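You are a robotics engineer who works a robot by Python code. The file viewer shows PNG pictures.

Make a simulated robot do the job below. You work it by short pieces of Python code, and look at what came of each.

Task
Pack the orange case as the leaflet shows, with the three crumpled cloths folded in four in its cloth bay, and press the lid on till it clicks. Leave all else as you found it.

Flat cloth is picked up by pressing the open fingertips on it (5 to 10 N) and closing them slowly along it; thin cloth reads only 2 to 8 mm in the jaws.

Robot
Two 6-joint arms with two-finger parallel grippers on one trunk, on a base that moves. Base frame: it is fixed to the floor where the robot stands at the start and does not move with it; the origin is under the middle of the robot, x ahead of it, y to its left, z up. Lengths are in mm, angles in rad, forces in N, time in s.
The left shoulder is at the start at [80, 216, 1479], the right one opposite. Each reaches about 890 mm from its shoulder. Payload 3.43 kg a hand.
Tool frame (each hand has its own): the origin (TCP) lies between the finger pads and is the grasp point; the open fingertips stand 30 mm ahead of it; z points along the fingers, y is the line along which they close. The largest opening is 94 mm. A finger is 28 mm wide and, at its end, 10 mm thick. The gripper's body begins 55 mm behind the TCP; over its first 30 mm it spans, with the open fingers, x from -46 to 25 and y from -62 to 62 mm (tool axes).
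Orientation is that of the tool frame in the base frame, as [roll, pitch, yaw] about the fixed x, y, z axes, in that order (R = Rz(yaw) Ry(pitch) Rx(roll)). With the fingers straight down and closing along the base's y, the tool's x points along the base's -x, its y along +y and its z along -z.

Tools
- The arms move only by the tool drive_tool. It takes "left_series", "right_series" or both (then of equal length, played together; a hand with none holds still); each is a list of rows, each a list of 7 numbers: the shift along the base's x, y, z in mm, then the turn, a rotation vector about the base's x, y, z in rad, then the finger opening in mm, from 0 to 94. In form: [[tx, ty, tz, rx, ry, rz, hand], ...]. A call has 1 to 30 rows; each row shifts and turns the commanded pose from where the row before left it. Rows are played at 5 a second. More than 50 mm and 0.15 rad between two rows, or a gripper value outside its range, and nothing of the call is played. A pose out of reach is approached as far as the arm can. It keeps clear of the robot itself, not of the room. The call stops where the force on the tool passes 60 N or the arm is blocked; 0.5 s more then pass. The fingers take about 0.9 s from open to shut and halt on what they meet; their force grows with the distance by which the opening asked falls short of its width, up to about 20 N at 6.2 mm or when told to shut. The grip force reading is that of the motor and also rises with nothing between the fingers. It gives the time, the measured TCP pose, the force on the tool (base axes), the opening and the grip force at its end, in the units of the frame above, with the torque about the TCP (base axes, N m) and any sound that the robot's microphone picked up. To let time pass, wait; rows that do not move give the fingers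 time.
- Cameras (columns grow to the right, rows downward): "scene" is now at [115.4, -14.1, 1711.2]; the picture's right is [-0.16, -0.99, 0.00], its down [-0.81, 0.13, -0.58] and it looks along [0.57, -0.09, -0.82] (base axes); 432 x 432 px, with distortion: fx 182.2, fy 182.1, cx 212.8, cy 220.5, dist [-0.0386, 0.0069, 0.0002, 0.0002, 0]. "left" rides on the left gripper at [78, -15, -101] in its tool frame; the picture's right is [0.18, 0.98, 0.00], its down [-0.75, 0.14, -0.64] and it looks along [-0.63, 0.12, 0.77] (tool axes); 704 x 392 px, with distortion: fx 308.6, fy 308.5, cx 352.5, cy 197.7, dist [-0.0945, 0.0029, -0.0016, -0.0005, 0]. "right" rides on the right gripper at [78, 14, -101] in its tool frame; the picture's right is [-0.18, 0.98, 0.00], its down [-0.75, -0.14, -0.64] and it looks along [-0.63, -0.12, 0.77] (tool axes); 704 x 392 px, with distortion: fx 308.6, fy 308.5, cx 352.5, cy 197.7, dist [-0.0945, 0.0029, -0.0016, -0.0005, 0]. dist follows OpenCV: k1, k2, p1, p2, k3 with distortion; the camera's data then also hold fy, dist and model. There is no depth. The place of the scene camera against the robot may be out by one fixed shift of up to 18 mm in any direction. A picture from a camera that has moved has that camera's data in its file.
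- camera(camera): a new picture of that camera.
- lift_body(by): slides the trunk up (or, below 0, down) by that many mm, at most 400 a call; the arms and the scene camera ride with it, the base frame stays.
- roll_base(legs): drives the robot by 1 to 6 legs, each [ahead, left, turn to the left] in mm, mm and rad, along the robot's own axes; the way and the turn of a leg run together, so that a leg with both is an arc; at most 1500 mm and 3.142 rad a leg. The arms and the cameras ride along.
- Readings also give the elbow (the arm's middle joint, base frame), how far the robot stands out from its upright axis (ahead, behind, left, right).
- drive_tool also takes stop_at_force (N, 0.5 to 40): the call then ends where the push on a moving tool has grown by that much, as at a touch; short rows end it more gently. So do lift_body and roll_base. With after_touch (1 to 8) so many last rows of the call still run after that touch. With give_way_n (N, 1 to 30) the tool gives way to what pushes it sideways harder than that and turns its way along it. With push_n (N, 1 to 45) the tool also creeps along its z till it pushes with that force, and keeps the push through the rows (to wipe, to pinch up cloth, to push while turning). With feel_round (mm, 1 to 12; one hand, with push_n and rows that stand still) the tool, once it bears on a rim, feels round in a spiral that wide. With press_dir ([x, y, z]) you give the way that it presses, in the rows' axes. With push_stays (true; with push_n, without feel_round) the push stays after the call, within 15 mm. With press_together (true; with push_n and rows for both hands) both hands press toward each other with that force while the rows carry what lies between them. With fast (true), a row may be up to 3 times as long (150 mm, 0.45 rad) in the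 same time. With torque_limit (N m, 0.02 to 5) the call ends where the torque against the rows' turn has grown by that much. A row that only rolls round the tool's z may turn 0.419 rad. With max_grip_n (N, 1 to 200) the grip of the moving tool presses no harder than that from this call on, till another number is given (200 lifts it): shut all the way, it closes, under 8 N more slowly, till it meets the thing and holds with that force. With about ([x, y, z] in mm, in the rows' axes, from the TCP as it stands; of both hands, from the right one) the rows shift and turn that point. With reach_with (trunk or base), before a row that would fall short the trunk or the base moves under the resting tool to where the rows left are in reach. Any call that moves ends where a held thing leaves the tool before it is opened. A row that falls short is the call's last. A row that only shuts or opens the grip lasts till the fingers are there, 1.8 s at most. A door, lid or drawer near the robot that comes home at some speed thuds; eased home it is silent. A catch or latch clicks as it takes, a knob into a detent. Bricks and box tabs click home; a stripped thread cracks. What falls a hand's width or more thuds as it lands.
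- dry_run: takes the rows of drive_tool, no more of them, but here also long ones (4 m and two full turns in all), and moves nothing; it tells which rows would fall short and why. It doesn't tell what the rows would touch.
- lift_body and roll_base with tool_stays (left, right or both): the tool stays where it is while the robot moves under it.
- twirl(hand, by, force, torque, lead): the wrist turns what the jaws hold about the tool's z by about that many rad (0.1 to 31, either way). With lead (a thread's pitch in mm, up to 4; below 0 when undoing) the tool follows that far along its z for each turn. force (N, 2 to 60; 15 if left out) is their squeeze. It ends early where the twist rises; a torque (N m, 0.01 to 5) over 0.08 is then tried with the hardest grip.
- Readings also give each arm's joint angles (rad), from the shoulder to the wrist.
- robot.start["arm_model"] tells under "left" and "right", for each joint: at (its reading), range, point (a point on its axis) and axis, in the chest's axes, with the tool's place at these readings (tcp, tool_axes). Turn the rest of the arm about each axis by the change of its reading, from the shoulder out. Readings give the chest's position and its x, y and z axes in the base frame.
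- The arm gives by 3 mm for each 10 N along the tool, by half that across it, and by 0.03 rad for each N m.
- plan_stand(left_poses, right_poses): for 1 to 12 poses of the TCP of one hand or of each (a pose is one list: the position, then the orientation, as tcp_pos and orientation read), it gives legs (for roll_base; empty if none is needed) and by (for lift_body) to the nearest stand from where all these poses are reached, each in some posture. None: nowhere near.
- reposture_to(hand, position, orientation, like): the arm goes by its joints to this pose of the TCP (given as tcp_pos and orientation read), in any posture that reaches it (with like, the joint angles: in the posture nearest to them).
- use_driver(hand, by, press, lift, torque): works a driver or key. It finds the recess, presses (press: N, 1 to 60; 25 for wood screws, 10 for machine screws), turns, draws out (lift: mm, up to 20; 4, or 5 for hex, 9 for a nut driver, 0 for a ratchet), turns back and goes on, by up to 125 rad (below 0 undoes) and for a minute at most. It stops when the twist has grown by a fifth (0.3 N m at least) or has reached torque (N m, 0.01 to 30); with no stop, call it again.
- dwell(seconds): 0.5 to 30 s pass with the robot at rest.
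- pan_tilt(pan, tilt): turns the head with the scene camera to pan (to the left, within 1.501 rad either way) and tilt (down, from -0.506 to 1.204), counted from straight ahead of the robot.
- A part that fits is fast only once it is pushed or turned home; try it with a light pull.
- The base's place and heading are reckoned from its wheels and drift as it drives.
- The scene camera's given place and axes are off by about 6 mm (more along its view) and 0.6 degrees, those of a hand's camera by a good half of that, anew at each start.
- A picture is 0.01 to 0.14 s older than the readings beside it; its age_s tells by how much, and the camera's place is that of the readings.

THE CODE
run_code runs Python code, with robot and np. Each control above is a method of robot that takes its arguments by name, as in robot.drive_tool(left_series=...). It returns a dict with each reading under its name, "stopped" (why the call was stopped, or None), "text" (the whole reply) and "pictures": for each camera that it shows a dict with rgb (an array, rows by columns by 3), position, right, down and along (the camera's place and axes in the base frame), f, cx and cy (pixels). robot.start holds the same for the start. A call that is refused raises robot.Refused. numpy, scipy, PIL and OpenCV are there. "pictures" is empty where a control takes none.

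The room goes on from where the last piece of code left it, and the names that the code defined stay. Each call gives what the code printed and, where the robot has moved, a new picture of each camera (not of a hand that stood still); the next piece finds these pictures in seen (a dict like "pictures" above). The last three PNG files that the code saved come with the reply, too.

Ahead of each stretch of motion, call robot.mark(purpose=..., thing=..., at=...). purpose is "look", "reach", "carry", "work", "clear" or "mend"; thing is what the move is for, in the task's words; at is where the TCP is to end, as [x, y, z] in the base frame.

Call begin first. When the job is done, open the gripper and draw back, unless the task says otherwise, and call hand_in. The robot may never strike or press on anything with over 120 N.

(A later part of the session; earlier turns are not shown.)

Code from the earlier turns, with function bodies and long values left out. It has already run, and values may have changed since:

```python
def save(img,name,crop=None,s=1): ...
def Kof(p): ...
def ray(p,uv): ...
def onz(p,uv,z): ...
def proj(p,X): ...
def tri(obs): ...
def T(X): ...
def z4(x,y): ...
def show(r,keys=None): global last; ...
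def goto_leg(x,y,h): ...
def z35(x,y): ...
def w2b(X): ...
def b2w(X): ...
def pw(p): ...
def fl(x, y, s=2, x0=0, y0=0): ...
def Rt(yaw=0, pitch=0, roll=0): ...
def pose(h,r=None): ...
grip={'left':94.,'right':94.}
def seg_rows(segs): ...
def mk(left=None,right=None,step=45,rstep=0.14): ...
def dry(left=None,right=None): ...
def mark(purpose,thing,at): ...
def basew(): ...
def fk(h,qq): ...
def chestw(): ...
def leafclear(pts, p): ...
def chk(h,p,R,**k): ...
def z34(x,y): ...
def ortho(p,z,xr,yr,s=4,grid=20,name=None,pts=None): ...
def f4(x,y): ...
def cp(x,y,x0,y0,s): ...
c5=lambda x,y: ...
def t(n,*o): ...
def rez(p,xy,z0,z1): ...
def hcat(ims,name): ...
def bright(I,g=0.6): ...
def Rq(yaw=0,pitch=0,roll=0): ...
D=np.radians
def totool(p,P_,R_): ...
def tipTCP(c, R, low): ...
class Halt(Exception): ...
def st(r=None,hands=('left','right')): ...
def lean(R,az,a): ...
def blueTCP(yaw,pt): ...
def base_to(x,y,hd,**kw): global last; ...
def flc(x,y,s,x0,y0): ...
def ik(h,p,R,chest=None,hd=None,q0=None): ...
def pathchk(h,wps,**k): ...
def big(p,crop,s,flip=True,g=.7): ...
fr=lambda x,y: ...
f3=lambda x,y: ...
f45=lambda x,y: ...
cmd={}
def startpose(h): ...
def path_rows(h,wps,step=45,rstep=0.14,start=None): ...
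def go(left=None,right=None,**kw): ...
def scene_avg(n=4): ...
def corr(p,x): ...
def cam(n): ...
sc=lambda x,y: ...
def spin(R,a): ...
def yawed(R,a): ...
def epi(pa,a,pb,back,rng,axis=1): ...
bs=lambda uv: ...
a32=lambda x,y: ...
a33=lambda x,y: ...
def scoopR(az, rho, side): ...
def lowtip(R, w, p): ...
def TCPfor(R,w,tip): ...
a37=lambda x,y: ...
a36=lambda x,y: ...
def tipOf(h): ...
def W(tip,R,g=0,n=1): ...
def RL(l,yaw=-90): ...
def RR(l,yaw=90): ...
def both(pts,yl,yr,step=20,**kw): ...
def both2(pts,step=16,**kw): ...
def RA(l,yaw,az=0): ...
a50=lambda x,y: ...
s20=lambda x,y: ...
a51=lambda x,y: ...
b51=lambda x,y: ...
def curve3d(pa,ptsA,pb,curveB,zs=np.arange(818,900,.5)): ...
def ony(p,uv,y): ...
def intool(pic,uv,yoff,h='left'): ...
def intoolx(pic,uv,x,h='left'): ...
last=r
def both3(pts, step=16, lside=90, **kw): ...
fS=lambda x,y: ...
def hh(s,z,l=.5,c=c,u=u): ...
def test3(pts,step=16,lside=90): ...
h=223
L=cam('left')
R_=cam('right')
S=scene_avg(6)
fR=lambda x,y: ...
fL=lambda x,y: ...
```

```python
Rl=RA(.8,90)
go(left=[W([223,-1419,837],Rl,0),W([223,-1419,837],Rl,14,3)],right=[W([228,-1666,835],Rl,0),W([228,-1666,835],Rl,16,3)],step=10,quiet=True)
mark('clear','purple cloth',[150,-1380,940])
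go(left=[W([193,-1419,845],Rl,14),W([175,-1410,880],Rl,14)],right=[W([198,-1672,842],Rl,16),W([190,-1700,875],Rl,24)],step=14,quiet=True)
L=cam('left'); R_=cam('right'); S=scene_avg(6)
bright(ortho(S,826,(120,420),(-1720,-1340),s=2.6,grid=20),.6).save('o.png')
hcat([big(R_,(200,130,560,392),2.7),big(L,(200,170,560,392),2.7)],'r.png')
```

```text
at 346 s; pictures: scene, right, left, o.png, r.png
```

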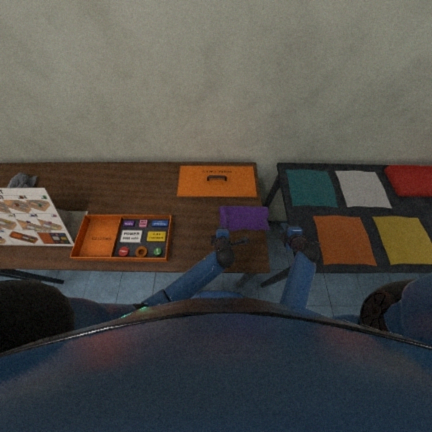

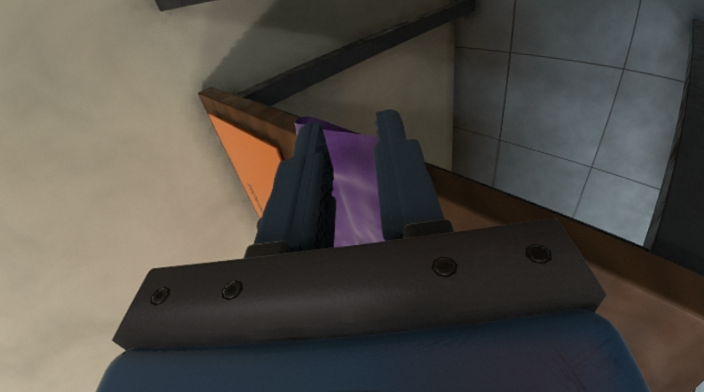

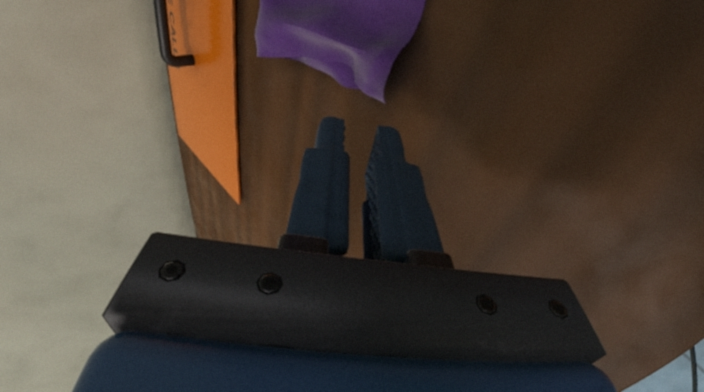

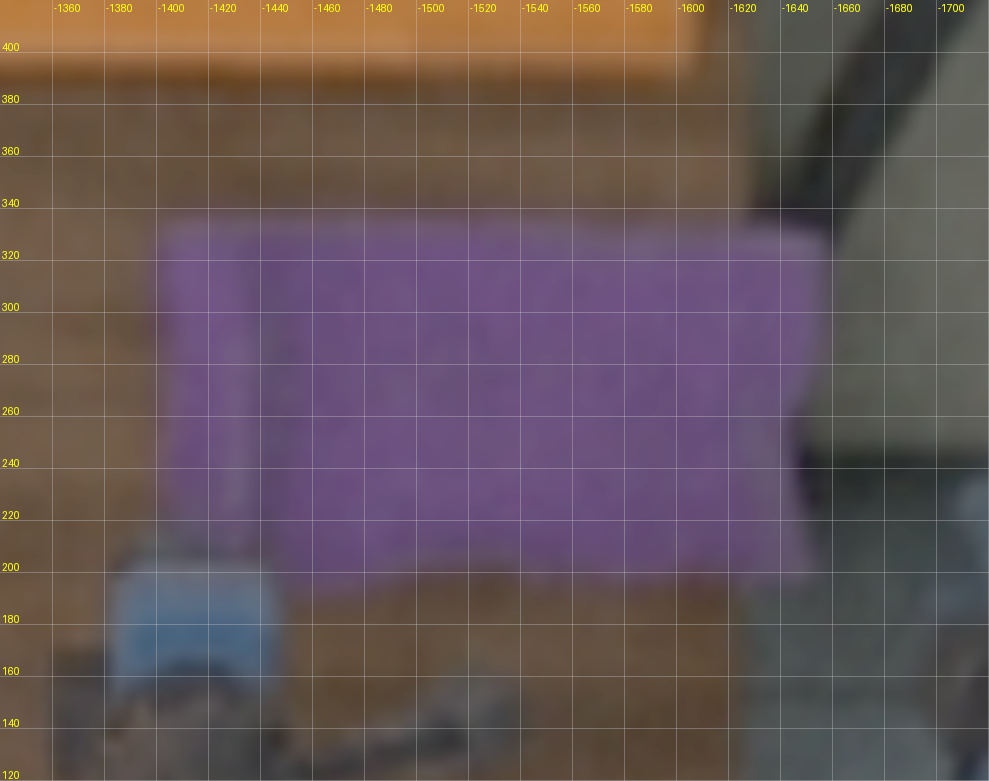

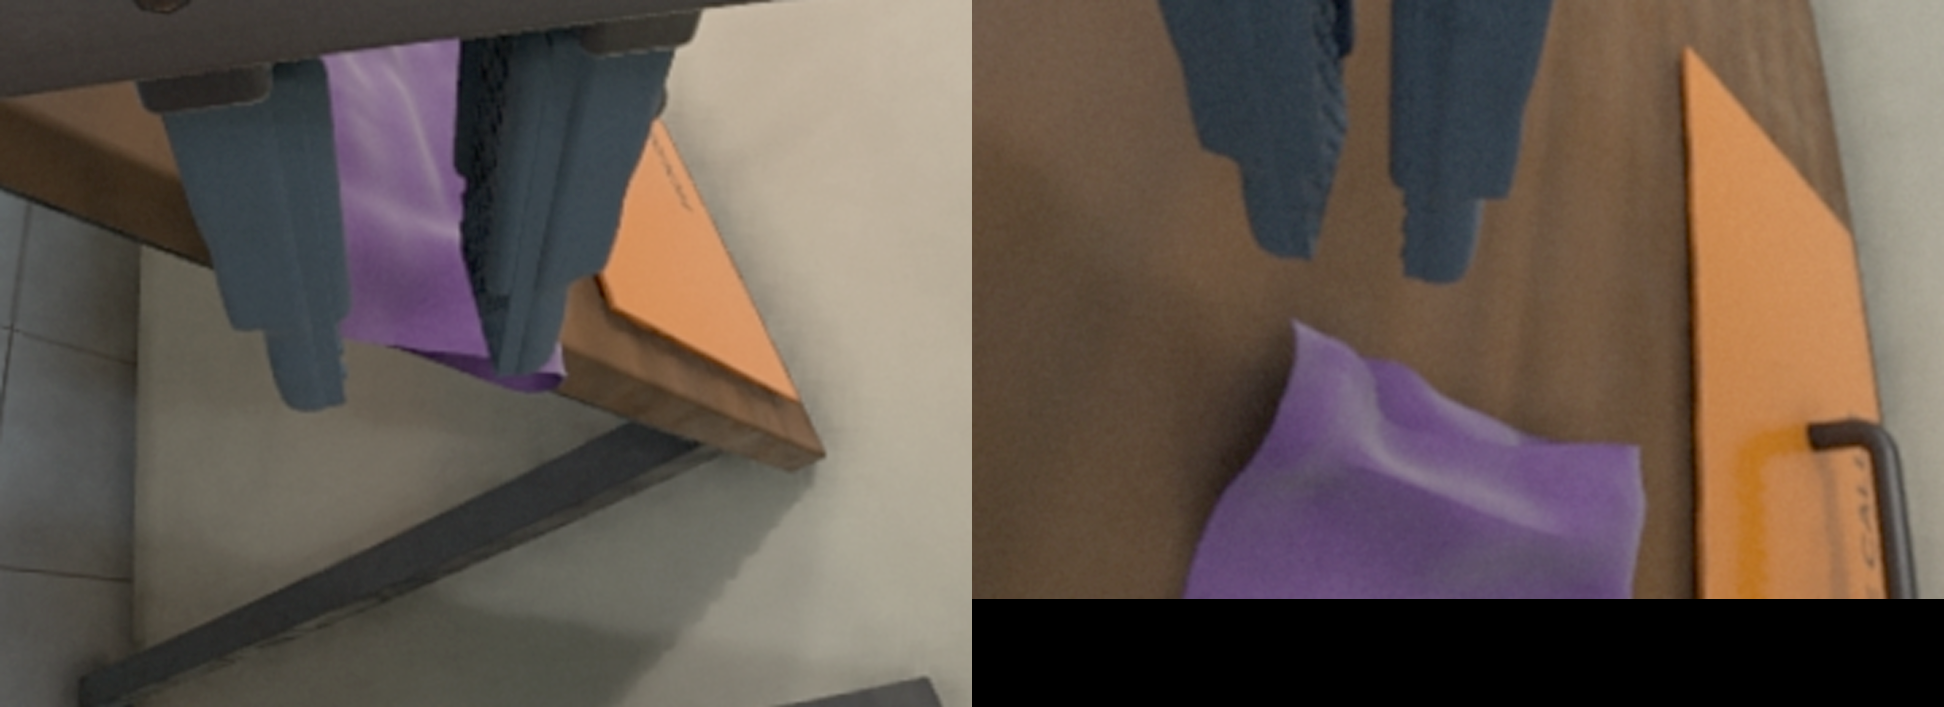

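```python
hcat([big(L,(290,270,460,392),8,g=.5)],'r.png')
for q in [(1297,320),(1290,385),(1265,440),(1225,495),(1185,597),(1360,355),(1400,365),(1530,437),(1640,447)]: print('L',q,[np.round(onz(L,fL(*q),z)).tolist() for z in (825,835,845)])
```

```text
L (1297, 320) [[205.0, -1412.0, 825.0], [198.0, -1417.0, 835.0], [191.0, -1422.0, 845.0]]
L (1290, 385) [[208.0, -1427.0, 825.0], [201.0, -1431.0, 835.0], [193.0, -1435.0, 845.0]]
L (1265, 440) [[205.0, -1441.0, 825.0], [198.0, -1444.0, 835.0], [191.0, -1446.0, 845.0]]
L (1225, 495) [[199.0, -1454.0, 825.0], [192.0, -1456.0, 835.0], [185.0, -1458.0, 845.0]]
L (1185, 597) [[196.0, -1475.0, 825.0], [189.0, -1475.0, 835.0], [183.0, -1476.0, 845.0]]
L (1360, 355) [[227.0, -1412.0, 825.0], [218.0, -1417.0, 835.0], [210.0, -1422.0, 845.0]]
L (1400, 365) [[241.0, -1409.0, 825.0], [232.0, -1414.0, 835.0], [222.0, -1419.0, 845.0]]
L (1530, 437) [[299.0, -1409.0, 825.0], [286.0, -1414.0, 835.0], [273.0, -1419.0, 845.0]]
L (1640, 447) [[362.0, -1393.0, 825.0], [345.0, -1399.0, 835.0], [328.0, -1405.0, 845.0]]
at 346 s; pictures: r.png
```

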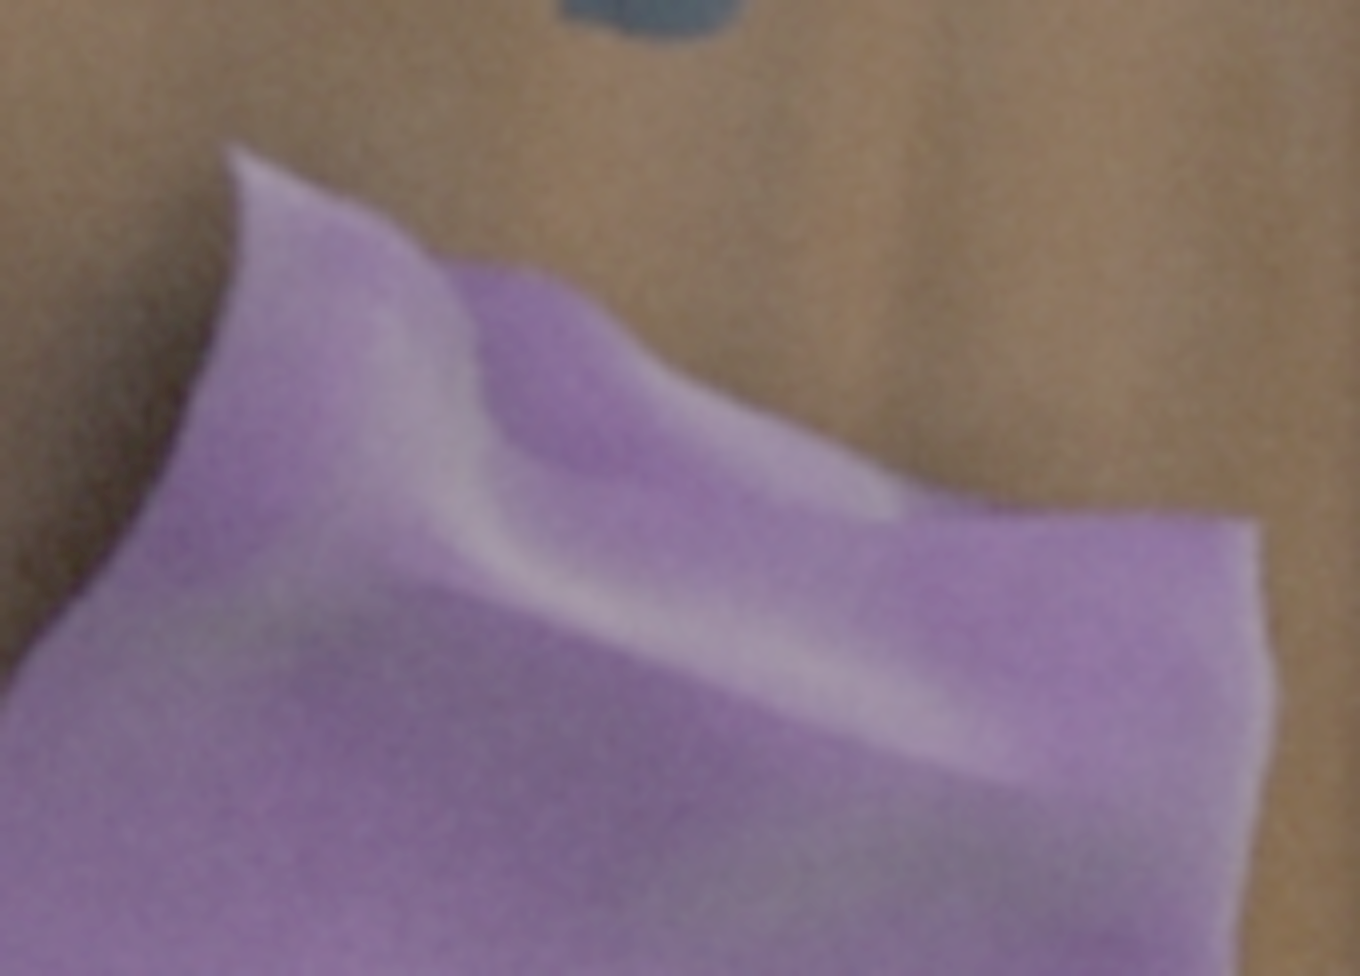

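```python
Rf0=scoopR(D(90),D(55),-1)
wr=[W([235,-1700,875],RA(.7,50,40),34),(TCPfor(Rf0,40,[275,-1672,835]),Rf0,40),(TCPfor(Rf0,40,[275,-1666,814]),Rf0,40)]
wl=[W([150,-1330,930],RA(.6,55),20),W([110,-1230,970],RA(.45,0),30)]
pathchk('right',wr); pathchk('left',wl)
Rf=lambda a: lean(Rq(0),D(90),D(a))
print(np.abs(Rf(55)-Rf0).max())
fold=[W([275,-1660,865],Rf(50)),W([275,-1725,915],Rf(42)),W([275,-1690,935],Rf(15)),W([275,-1630,925],Rf(-15)),W([275,-1575,885],Rf(-35)),W([275,-1548,842],Rf(-45))]
pathchk('right',wr[-1:]+fold)
```

```text
right [  220.2 -1712.4   897.9] maxerr 0.0 leaf 955 elbowz 1074 [0.59, 0.03, 0.0, 1.58, 0.68, -1.42, -1.5]
right [  275.  -1685.1   868.6] maxerr 9.0 leaf 975 elbowz 1080 [0.51, 0.76, 0.0, 0.22, 0.79, -1.55, -0.76]
right [  275.  -1679.1   847.6] maxerr 17.2 leaf 973 elbowz 1195 [0.5, 0.74, 0.0, 0.22, 0.8, -1.5, -0.77]
left [  133.1 -1330.    954.8] maxerr 0.0 leaf 587 elbowz 1075 [-0.69, -0.24, 0.0, 2.07, -0.37, -1.36, 1.64]
left [   97. -1230.   997.] maxerr 0.0 leaf 524 elbowz 1080 [-0.34, -0.38, 0.0, 2.36, -0.14, -1.56, 0.3]
0.0
right [  275.  -1679.1   847.6] maxerr 17.2 leaf 958 elbowz 1074 [0.5, 0.74, 0.0, 0.22, 0.8, -1.5, -0.77]
right [  275.  -1683.    884.3] maxerr 0.0 leaf 974 elbowz 1166 [0.49, 0.62, 0.0, 0.58, 0.75, -1.67, -0.6]
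right [  275.  -1745.1   937.3] maxerr 0.0 leaf 1004 elbowz 1158 [0.56, 0.59, 0.0, 0.88, 0.63, -1.85, -0.5]
right [  275.  -1697.8   964. ] maxerr 0.0 leaf 970 elbowz 1117 [0.33, 0.39, 0.0, 1.44, 0.26, -1.9, -0.25]
right [  275.  -1622.2   954. ] maxerr 0.0 leaf 856 elbowz 1105 [-0.05, 0.31, 0.0, 1.52, -0.27, -1.84, -0.02]
right [  275.  -1557.8   909.6] maxerr 0.0 leaf 726 elbowz 1106 [-0.32, 0.38, 0.0, 1.18, -0.59, -1.75, 0.27]
right [  275.  -1526.8   863.2] maxerr 0.0 leaf 669 elbowz 1127 [-0.43, 0.55, 0.0, 0.68, -0.7, -1.61, 0.54]
at 346 s; pictures: none, as the robot has not moved
```

```python
for az,rho in [(90,45),(80,48),(75,50),(70,50)]:
    R0=scoopR(D(az),D(rho),-1); print(az,rho); chk('right',TCPfor(R0,40,[275,-1640,806]),R0)
```

```text
90 45
right [  275.  -1647.1   841.4] err 0.0 [0.41, 0.6, 0.0, 0.52, 0.71, -1.51, -0.6] elbow [   28.2 -1686.   1159.7] leaf 941
80 48
right [  273.5 -1648.8   840.9] err 0.0 [0.44, 0.48, 0.0, 0.69, 0.8, -1.49, -0.47] elbow [   -4.6 -1679.8  1135.3] leaf 943
75 50
right [  272.4 -1649.8   840.6] err 0.0 [0.46, 0.44, 0.0, 0.75, 0.86, -1.47, -0.42] elbow [  -19.3 -1676.8  1126.2] leaf 944
70 50
right [  271.5 -1649.5   840.6] err 0.0 [0.47, 0.37, 0.0, 0.85, 0.88, -1.44, -0.34] elbow [  -37.9 -1668.5  1114.9] leaf 943
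at 346 s; pictures: none, as the robot has not moved
```

```python
Rf0=scoopR(D(86),D(47),-1)
wr=[W([235,-1695,875],RA(.65,50,40),38),(TCPfor(Rf0,50,[274,-1672,835]),Rf0,50),(TCPfor(Rf0,50,[274,-1667,812]),Rf0,50)]
mark('reach','purple cloth',TCPfor(Rf0,50,[275,-1636,818]))
go(left=wl,right=wr,step=22)
R_=cam('right'); hcat([big(R_,(150,100,560,392),3.2)],'r.png')
```

```text
left [   96.9 -1230.6   996.4] ypr [ 0.3 25.9 -0.3] F [-0.4  0.3  0.2] w 29.8 gf 0.2
  right [  273.5 -1672.1   850.4] ypr [-4.3 -0.1 47.3] F [-1.1  0.6  1.5] w 49.9 gf 0.1
at 351 s; pictures: scene, right, left, r.png
```

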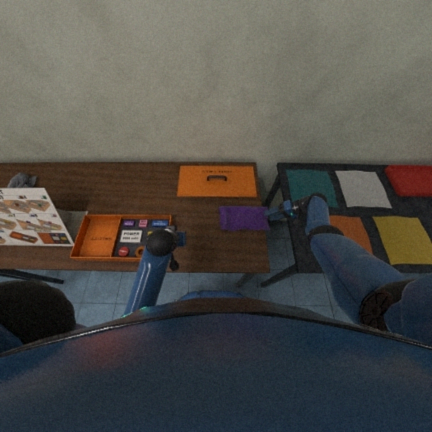

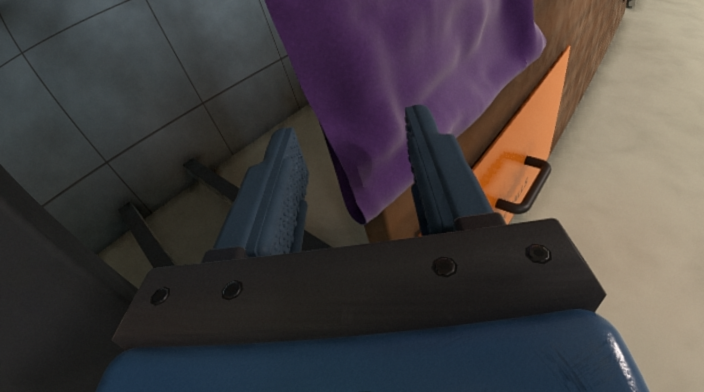

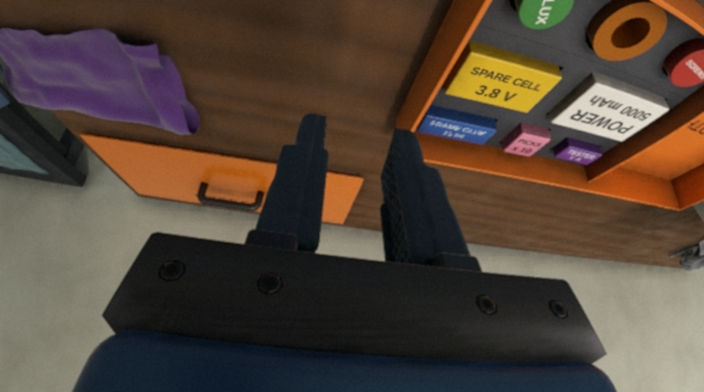

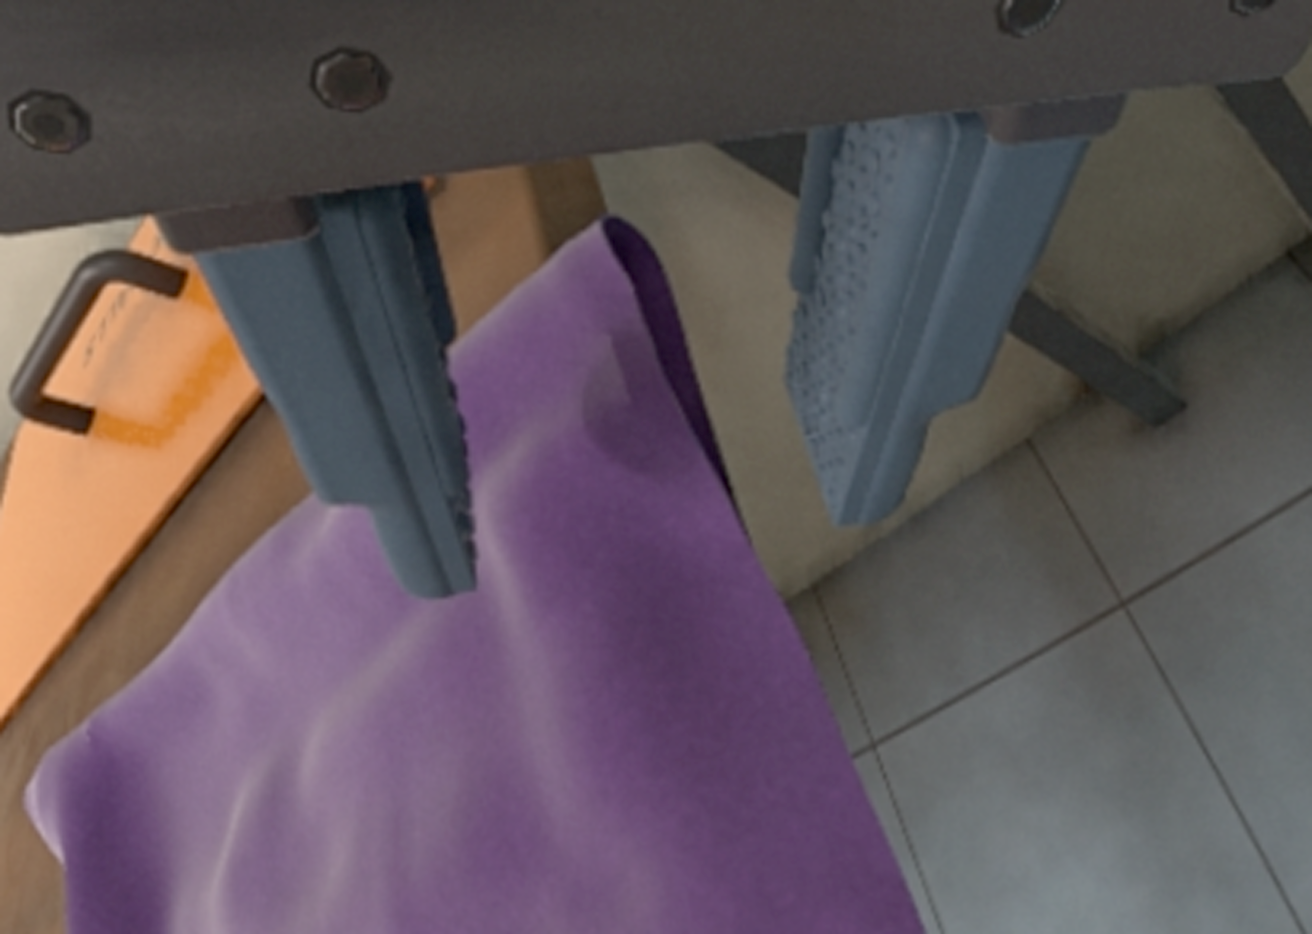

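```python
fR=lambda x,y: fl(x,y,3.2,150,100)
for q in [(610,218),(720,470),(780,590),(850,755),(925,930)]: print(q,[np.round(onz(R_,fR(*q),z)).tolist() for z in (824,819,814,809)])
print('edge',np.round(onz(R_,fR(545,240),819)),np.round(onz(R_,fR(528,165),819)))
L=cam('left'); hcat([big(L,(480,230,704,392),6)],'l.png')
```

```text
(610, 218) [[331.0, -1653.0, 824.0], [338.0, -1649.0, 819.0], [344.0, -1646.0, 814.0], [351.0, -1642.0, 809.0]]
(720, 470) [[269.0, -1658.0, 824.0], [273.0, -1654.0, 819.0], [276.0, -1651.0, 814.0], [280.0, -1648.0, 809.0]]
(780, 590) [[247.0, -1661.0, 824.0], [250.0, -1657.0, 819.0], [253.0, -1654.0, 814.0], [255.0, -1651.0, 809.0]]
(850, 755) [[224.0, -1662.0, 824.0], [226.0, -1659.0, 819.0], [228.0, -1656.0, 814.0], [229.0, -1653.0, 809.0]]
(925, 930) [[204.0, -1664.0, 824.0], [205.0, -1660.0, 819.0], [206.0, -1657.0, 814.0], [206.0, -1654.0, 809.0]]
edge [  349. -1631.   819.] [  375. -1631.   819.]
at 351 s; pictures: l.png
```

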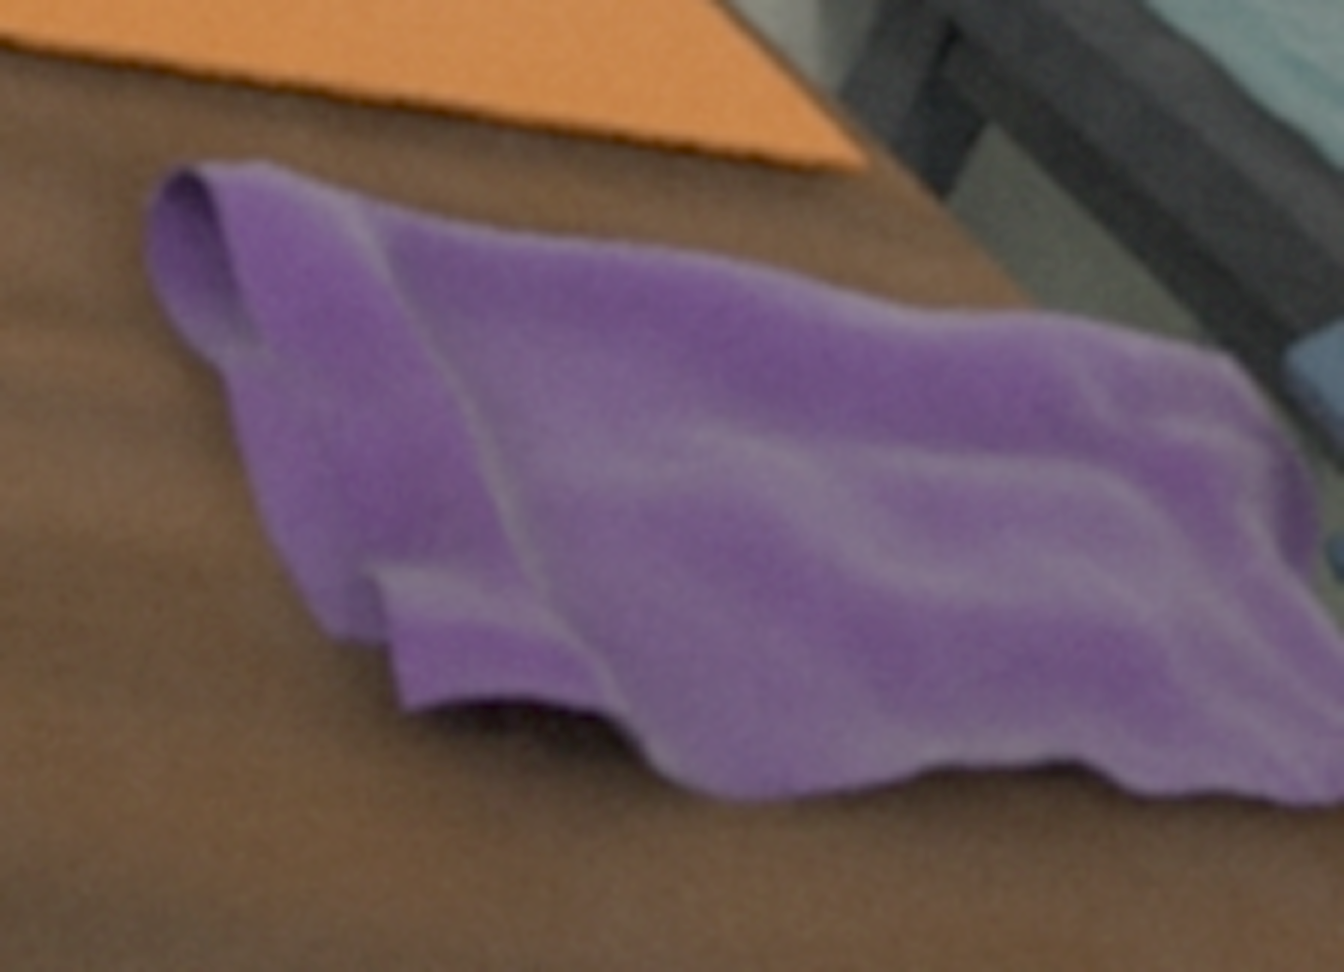

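```python
go(right=[(TCPfor(Rf0,50,[274,-1659,800]),Rf0,50),(TCPfor(Rf0,50,[274,-1636,800]),Rf0,50),(TCPfor(Rf0,42,[274,-1636,813]),Rf0,42)],step=12)
R_=cam('right'); hcat([big(R_,(150,100,560,392),3.2)],'r.png')
```

```text
right [  273.3 -1643.7   849. ] ypr [-3.7 -0.2 46.7] F [-2.5  1.3 -1.1] w 41.9 gf 0.1
at 352 s; pictures: scene, right, r.png
```

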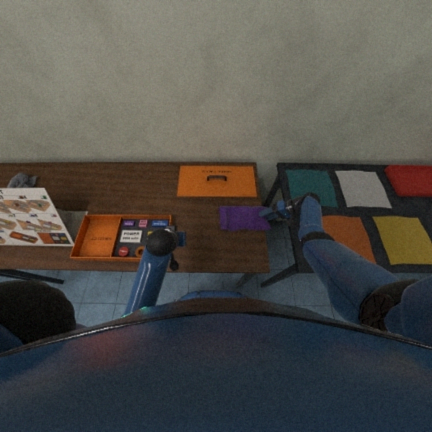

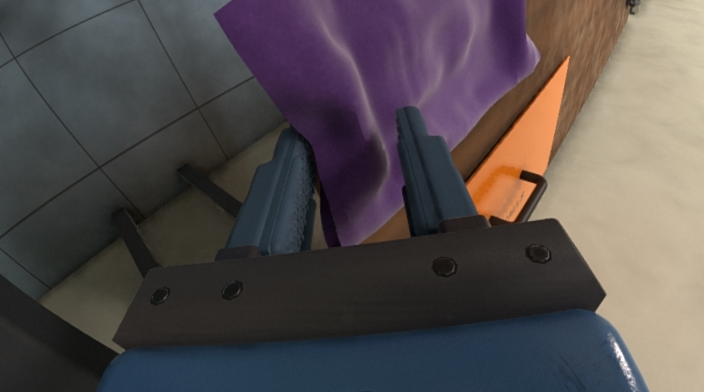

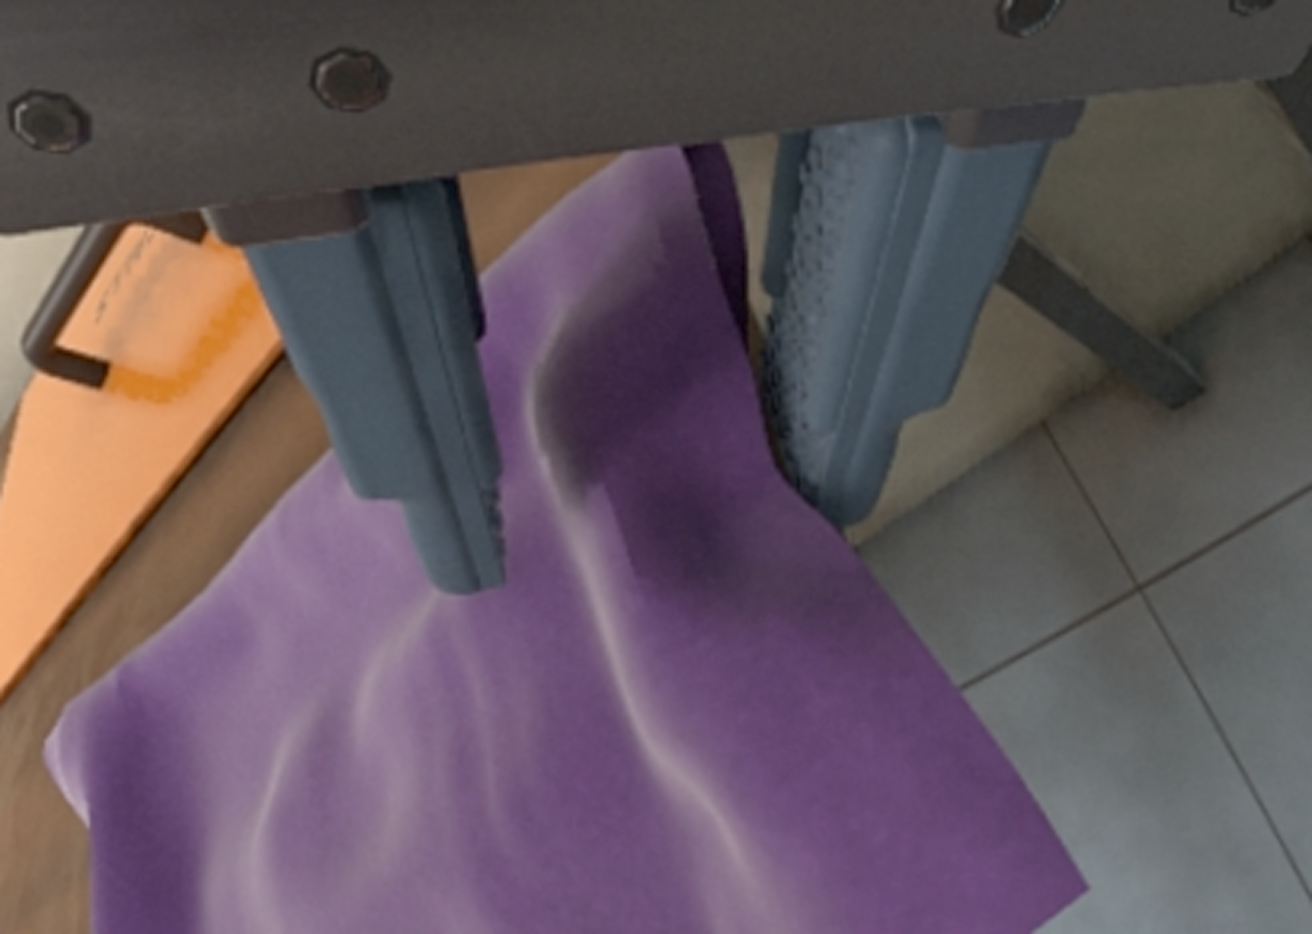

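```python
L=cam('left'); hcat([big(R_,(340,180,460,300),8,g=.5),big(L,(600,260,704,392),7)],'r.png')
for q in [(850,542),(800,495),(770,455),(745,340),(685,145)]: print(q,np.round(intoolx(R_,fR(*q),14,'right')),np.round(intoolx(R_,fR(*q),0,'right')),np.round(intoolx(R_,fR(*q),-14,'right')))
print('fingertip', np.round(intoolx(R_,fR(838,525),14,'right')))
```

```text
(850, 542) [ 14. -30.  42.] [  0. -40.  74.] [-14. -50. 106.]
(800, 495) [ 14. -19.  23.] [  0. -27.  51.] [-14. -35.  79.]
(770, 455) [ 14. -14.  11.] [  0. -20.  36.] [-14. -26.  60.]
(745, 340) [ 14.  -8. -15.] [  0. -13.   4.] [-14. -18.  23.]
(685, 145) [ 14.  -0. -44.] [  0.  -4. -32.] [-14.  -7. -19.]
fingertip [ 14. -27.  35.]
at 352 s; pictures: r.png
```

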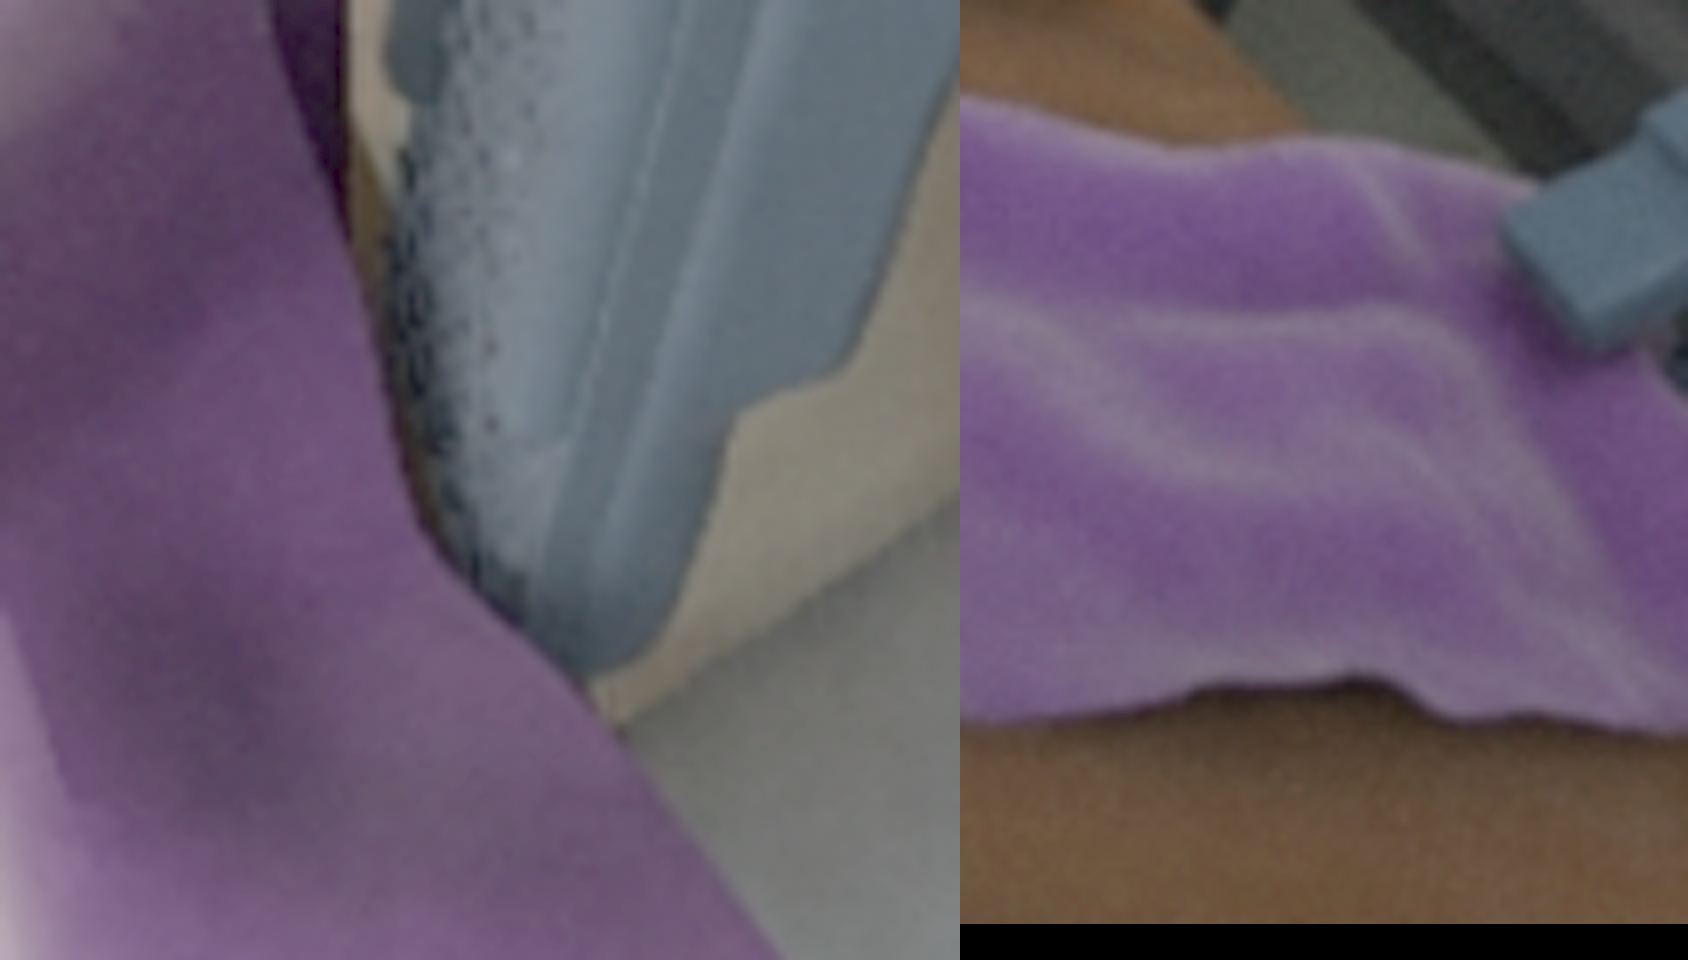

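```python
Rf1=scoopR(D(86),D(53),-1)
go(right=[(TCPfor(Rf0,38,[274,-1636,829]),Rf0,38),(TCPfor(Rf1,34,[274,-1627,838]),Rf1,34)],step=8)
R_=cam('right'); hcat([big(R_,(200,130,520,392),3.6)],'r.png')
```

```text
right [  273.1 -1640.7   869.2] ypr [-4.3  0.1 53.3] F [-1.5  0.9  0.4] w 34.0 gf 0.1
at 353 s; pictures: scene, right, r.png
```

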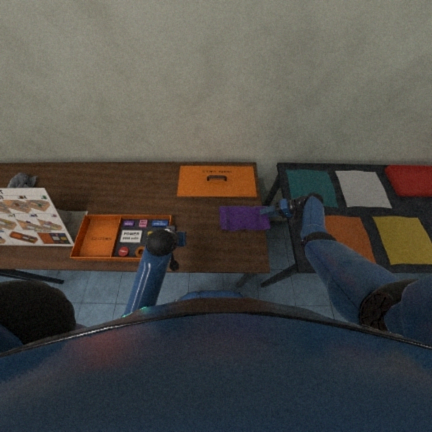

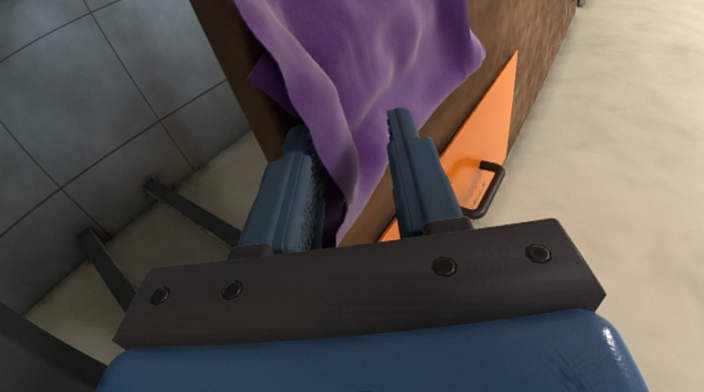

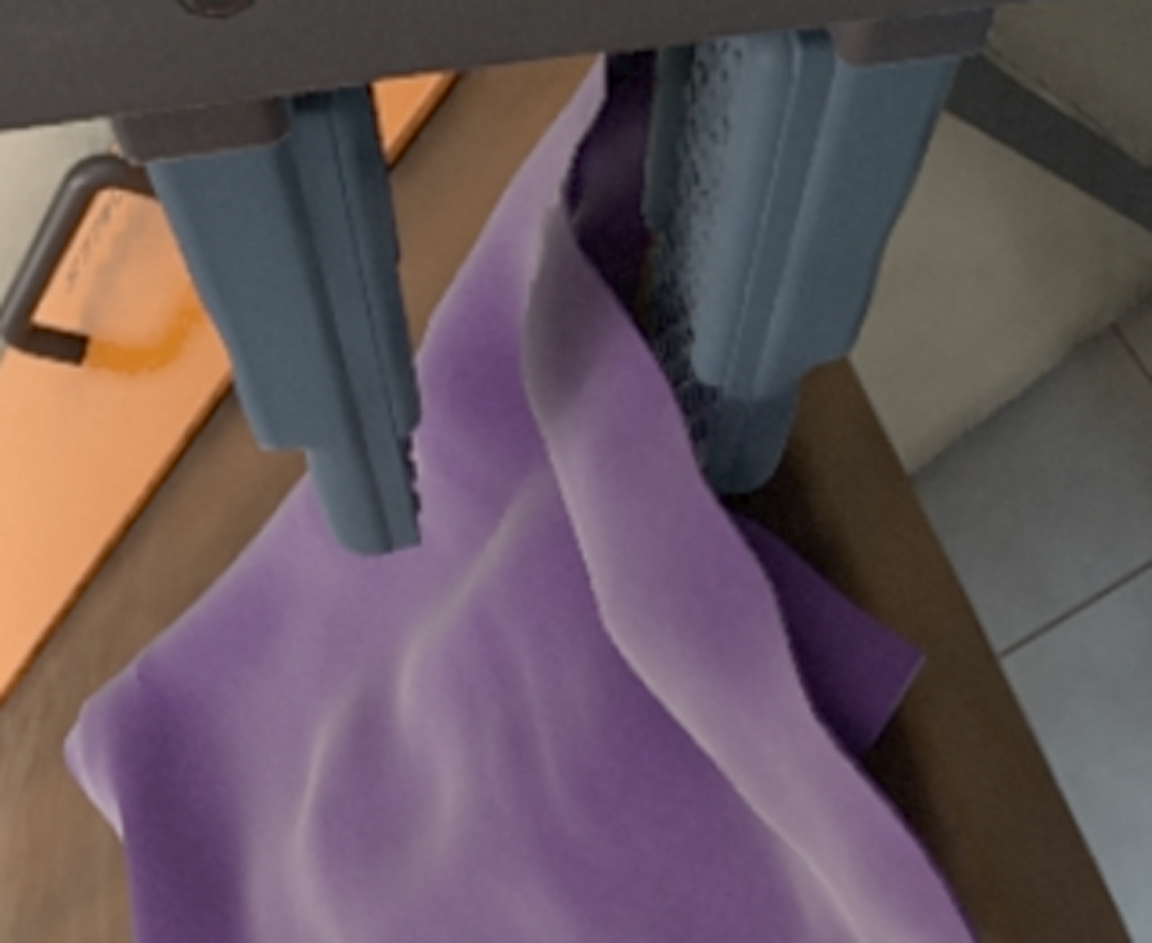

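```python
fR=lambda x,y: fl(x,y,3.6,200,130)
for q in [(922,656),(865,752),(830,585),(740,517),(655,240),(640,290)]: print(q,[np.round(onz(R_,fR(*q),z)).tolist() for z in (821,828,835)])
print('edge',np.round(onz(R_,fR(845,700),819)),np.round(onz(R_,fR(1000,940),819)))
hcat([big(R_,(340,130,480,350),5,g=.35)],'r.png')
```

```text
(922, 656) [[232.0, -1635.0, 821.0], [229.0, -1639.0, 828.0], [227.0, -1643.0, 835.0]]
(865, 752) [[226.0, -1622.0, 821.0], [224.0, -1627.0, 828.0], [222.0, -1632.0, 835.0]]
(830, 585) [[246.0, -1627.0, 821.0], [242.0, -1632.0, 828.0], [239.0, -1636.0, 835.0]]
(740, 517) [[262.0, -1617.0, 821.0], [257.0, -1623.0, 828.0], [253.0, -1628.0, 835.0]]
(655, 240) [[313.0, -1622.0, 821.0], [306.0, -1627.0, 828.0], [299.0, -1632.0, 835.0]]
(640, 290) [[307.0, -1615.0, 821.0], [300.0, -1620.0, 828.0], [294.0, -1626.0, 835.0]]
edge [  233. -1621.   819.] [  202. -1628.   819.]
at 353 s; pictures: r.png
```

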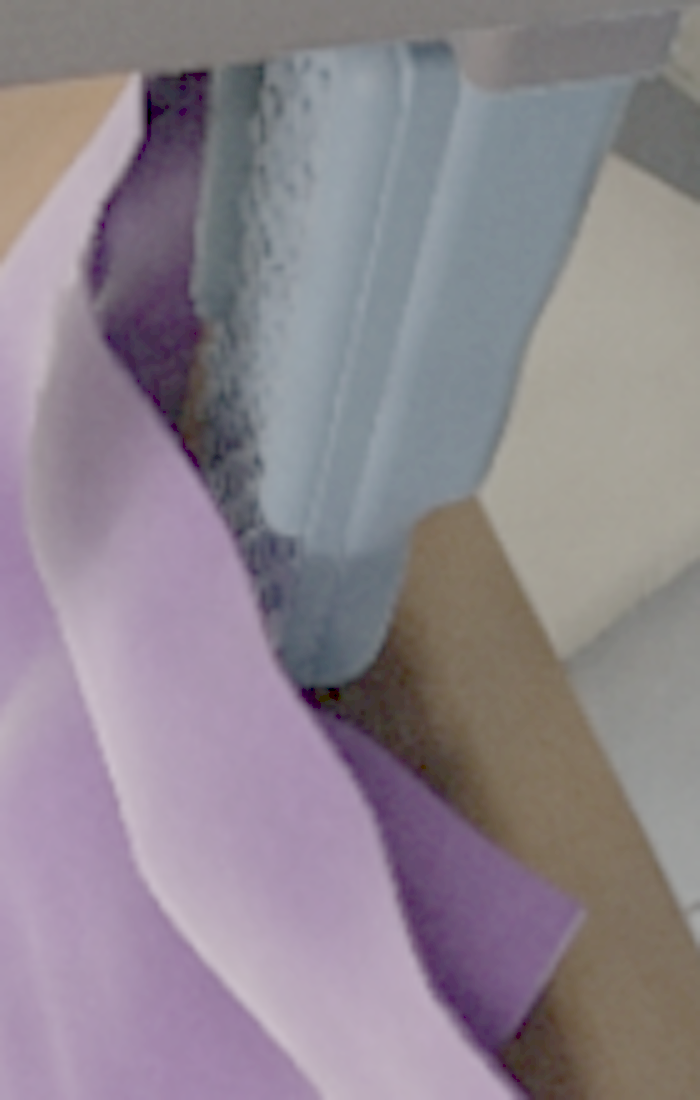

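```python
mark('mend','purple cloth',[275,-1605,885])
R0=Rq(0)
go(right=[(TCPfor(Rf0,40,[274,-1642,828]),Rf0,40),(TCPfor(Rf0,46,[274,-1658,814]),Rf0,46),(TCPfor(Rf0,46,[274,-1676,812]),Rf0,46),W([274,-1665,870],Rf(30),44),([275,-1612,890],R0,44)],step=14)
R_=cam('right'); L=cam('left'); S=scene_avg(5)
hcat([big(R_,(150,100,560,392),3),big(L,(480,230,704,392),4)],'r.png')
```

```text
right [  274.8 -1611.4   890.6] ypr [ 0.3 -0.1 -0.3] F [-1.   0.4 -0.1] w 43.0 gf 0.0
at 357 s; pictures: scene, right
```

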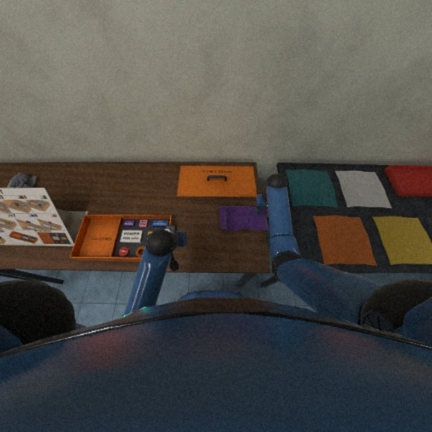

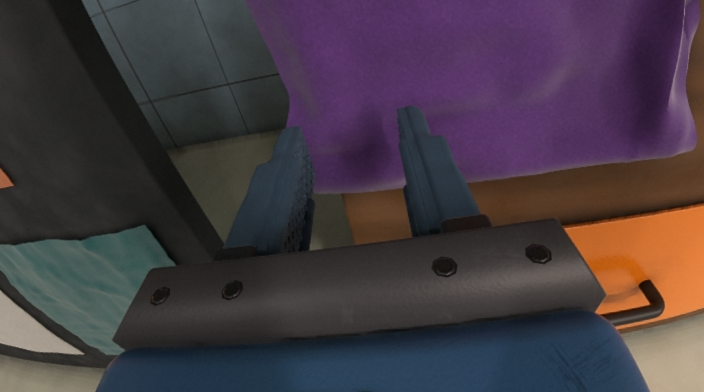

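```python
bright(ortho(R_,824,(190,360),(-1690,-1380),s=4,grid=20),.6).save('o.png')
bright(ortho(L,826,(170,360),(-1690,-1380),s=4,grid=20),.6).save('l.png')
```

```text
at 357 s; pictures: o.png, l.png
```

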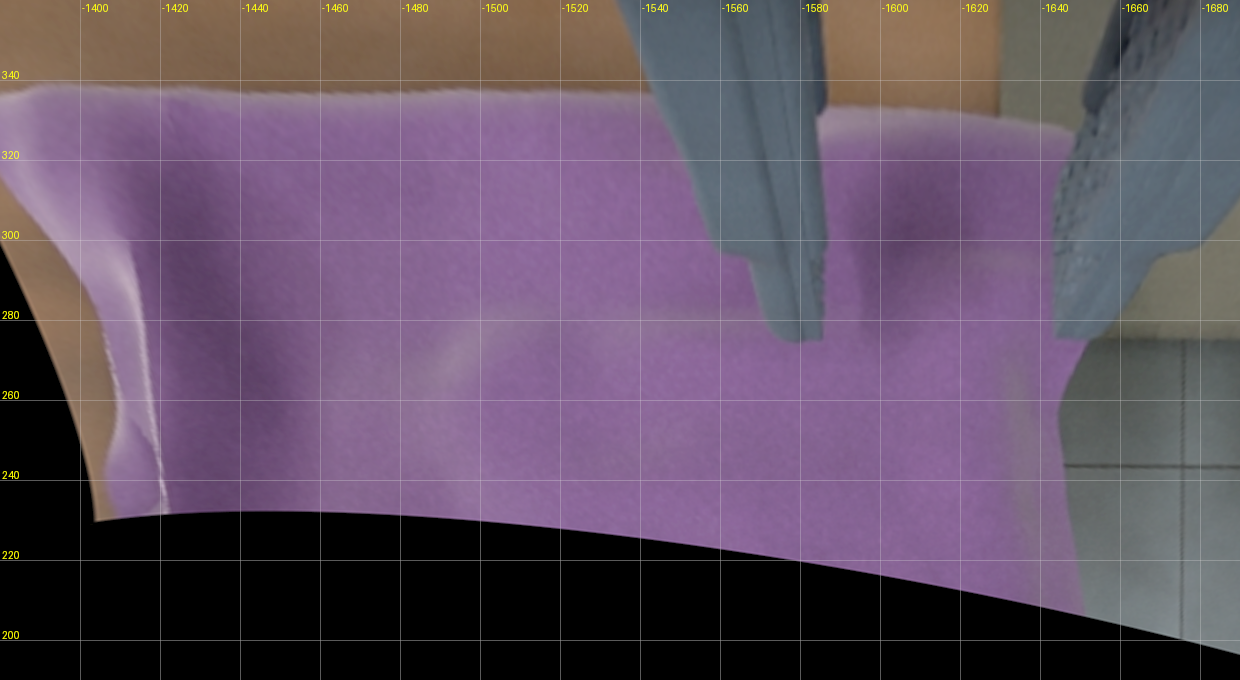

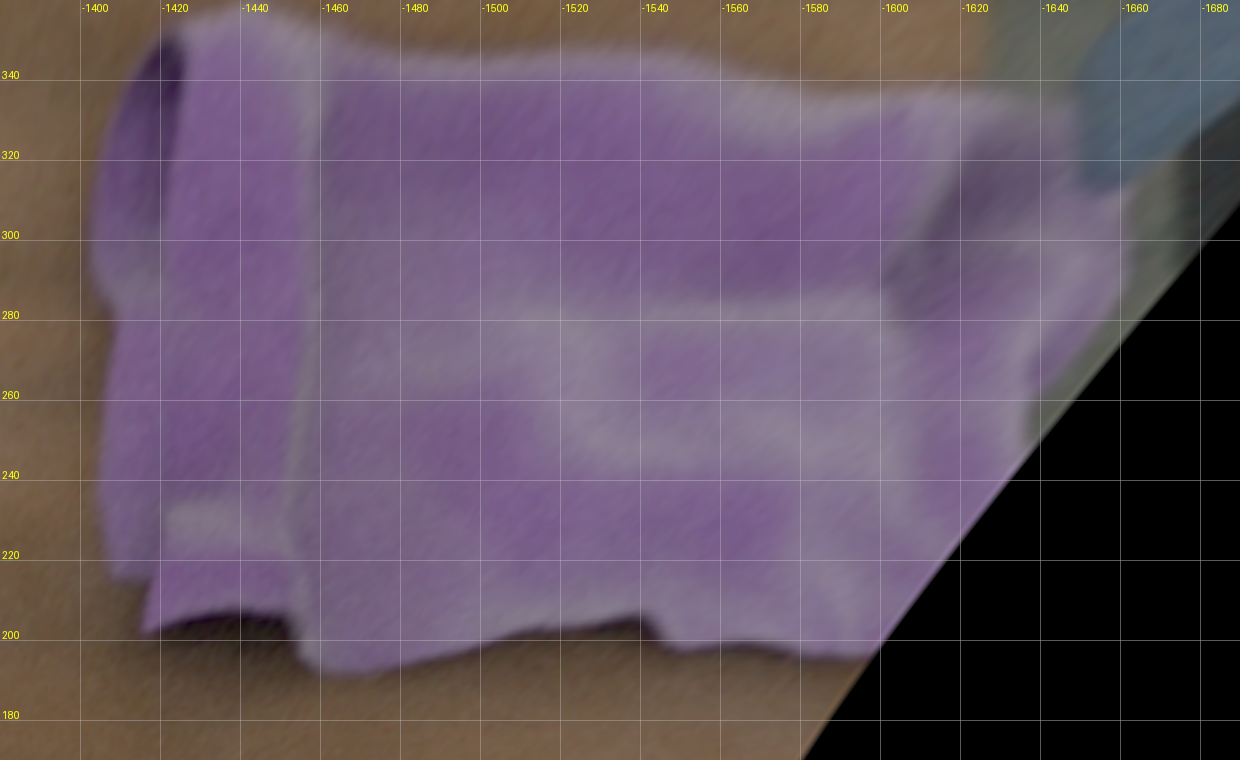

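```python
def pinch(h,xy,R,w=42,f=7,zhi=866,rows=None):
    global last
    go(**{h:[([xy[0],xy[1],zhi],R,w)]},quiet=True)
    go(**{h:[([xy[0],xy[1],846],R,w)]},step=4,stop_at_force=5,quiet=True)
    rows=rows or [w]+list(np.arange(w-8,6,-8))+[0,0]
    r=robot.drive_tool(**{h+'_series':[[0,0,0,0,0,0,float(x)] for x in rows]},push_n=f); last=r; grip[h]=0; cmd.pop(h,None); st(r,[h])
mark('reach','purple cloth',[271,-1438,852])
go(right=[([272,-1520,895],R0,44),([271,-1438,880],R0,44)],quiet=True)
pinch('right',(271,-1438),R0,44)
R_=cam('right'); L=cam('left')
hcat([big(R_,(200,130,520,392),3),big(L,(480,230,704,392),4)],'r.png')
```

```text
t 360.4 stopped: stopped in row 5 (right hand): the force on the tool changed by as much as was asked; the commanded pose now lies on the row's line, as far along as the tool got
  right [  271.5 -1437.2   851.7] ypr [-0.1 -0.1 -0.2] F [-0.8  0.9  0.8] w 43.0 gf 0.1
  right [  271.7 -1437.    851.3] ypr [-0.   0.3 -0. ] F [-0.6  2.5  7.7] w 2.9 gf 10.0
at 367 s; pictures: scene, right, r.png
```

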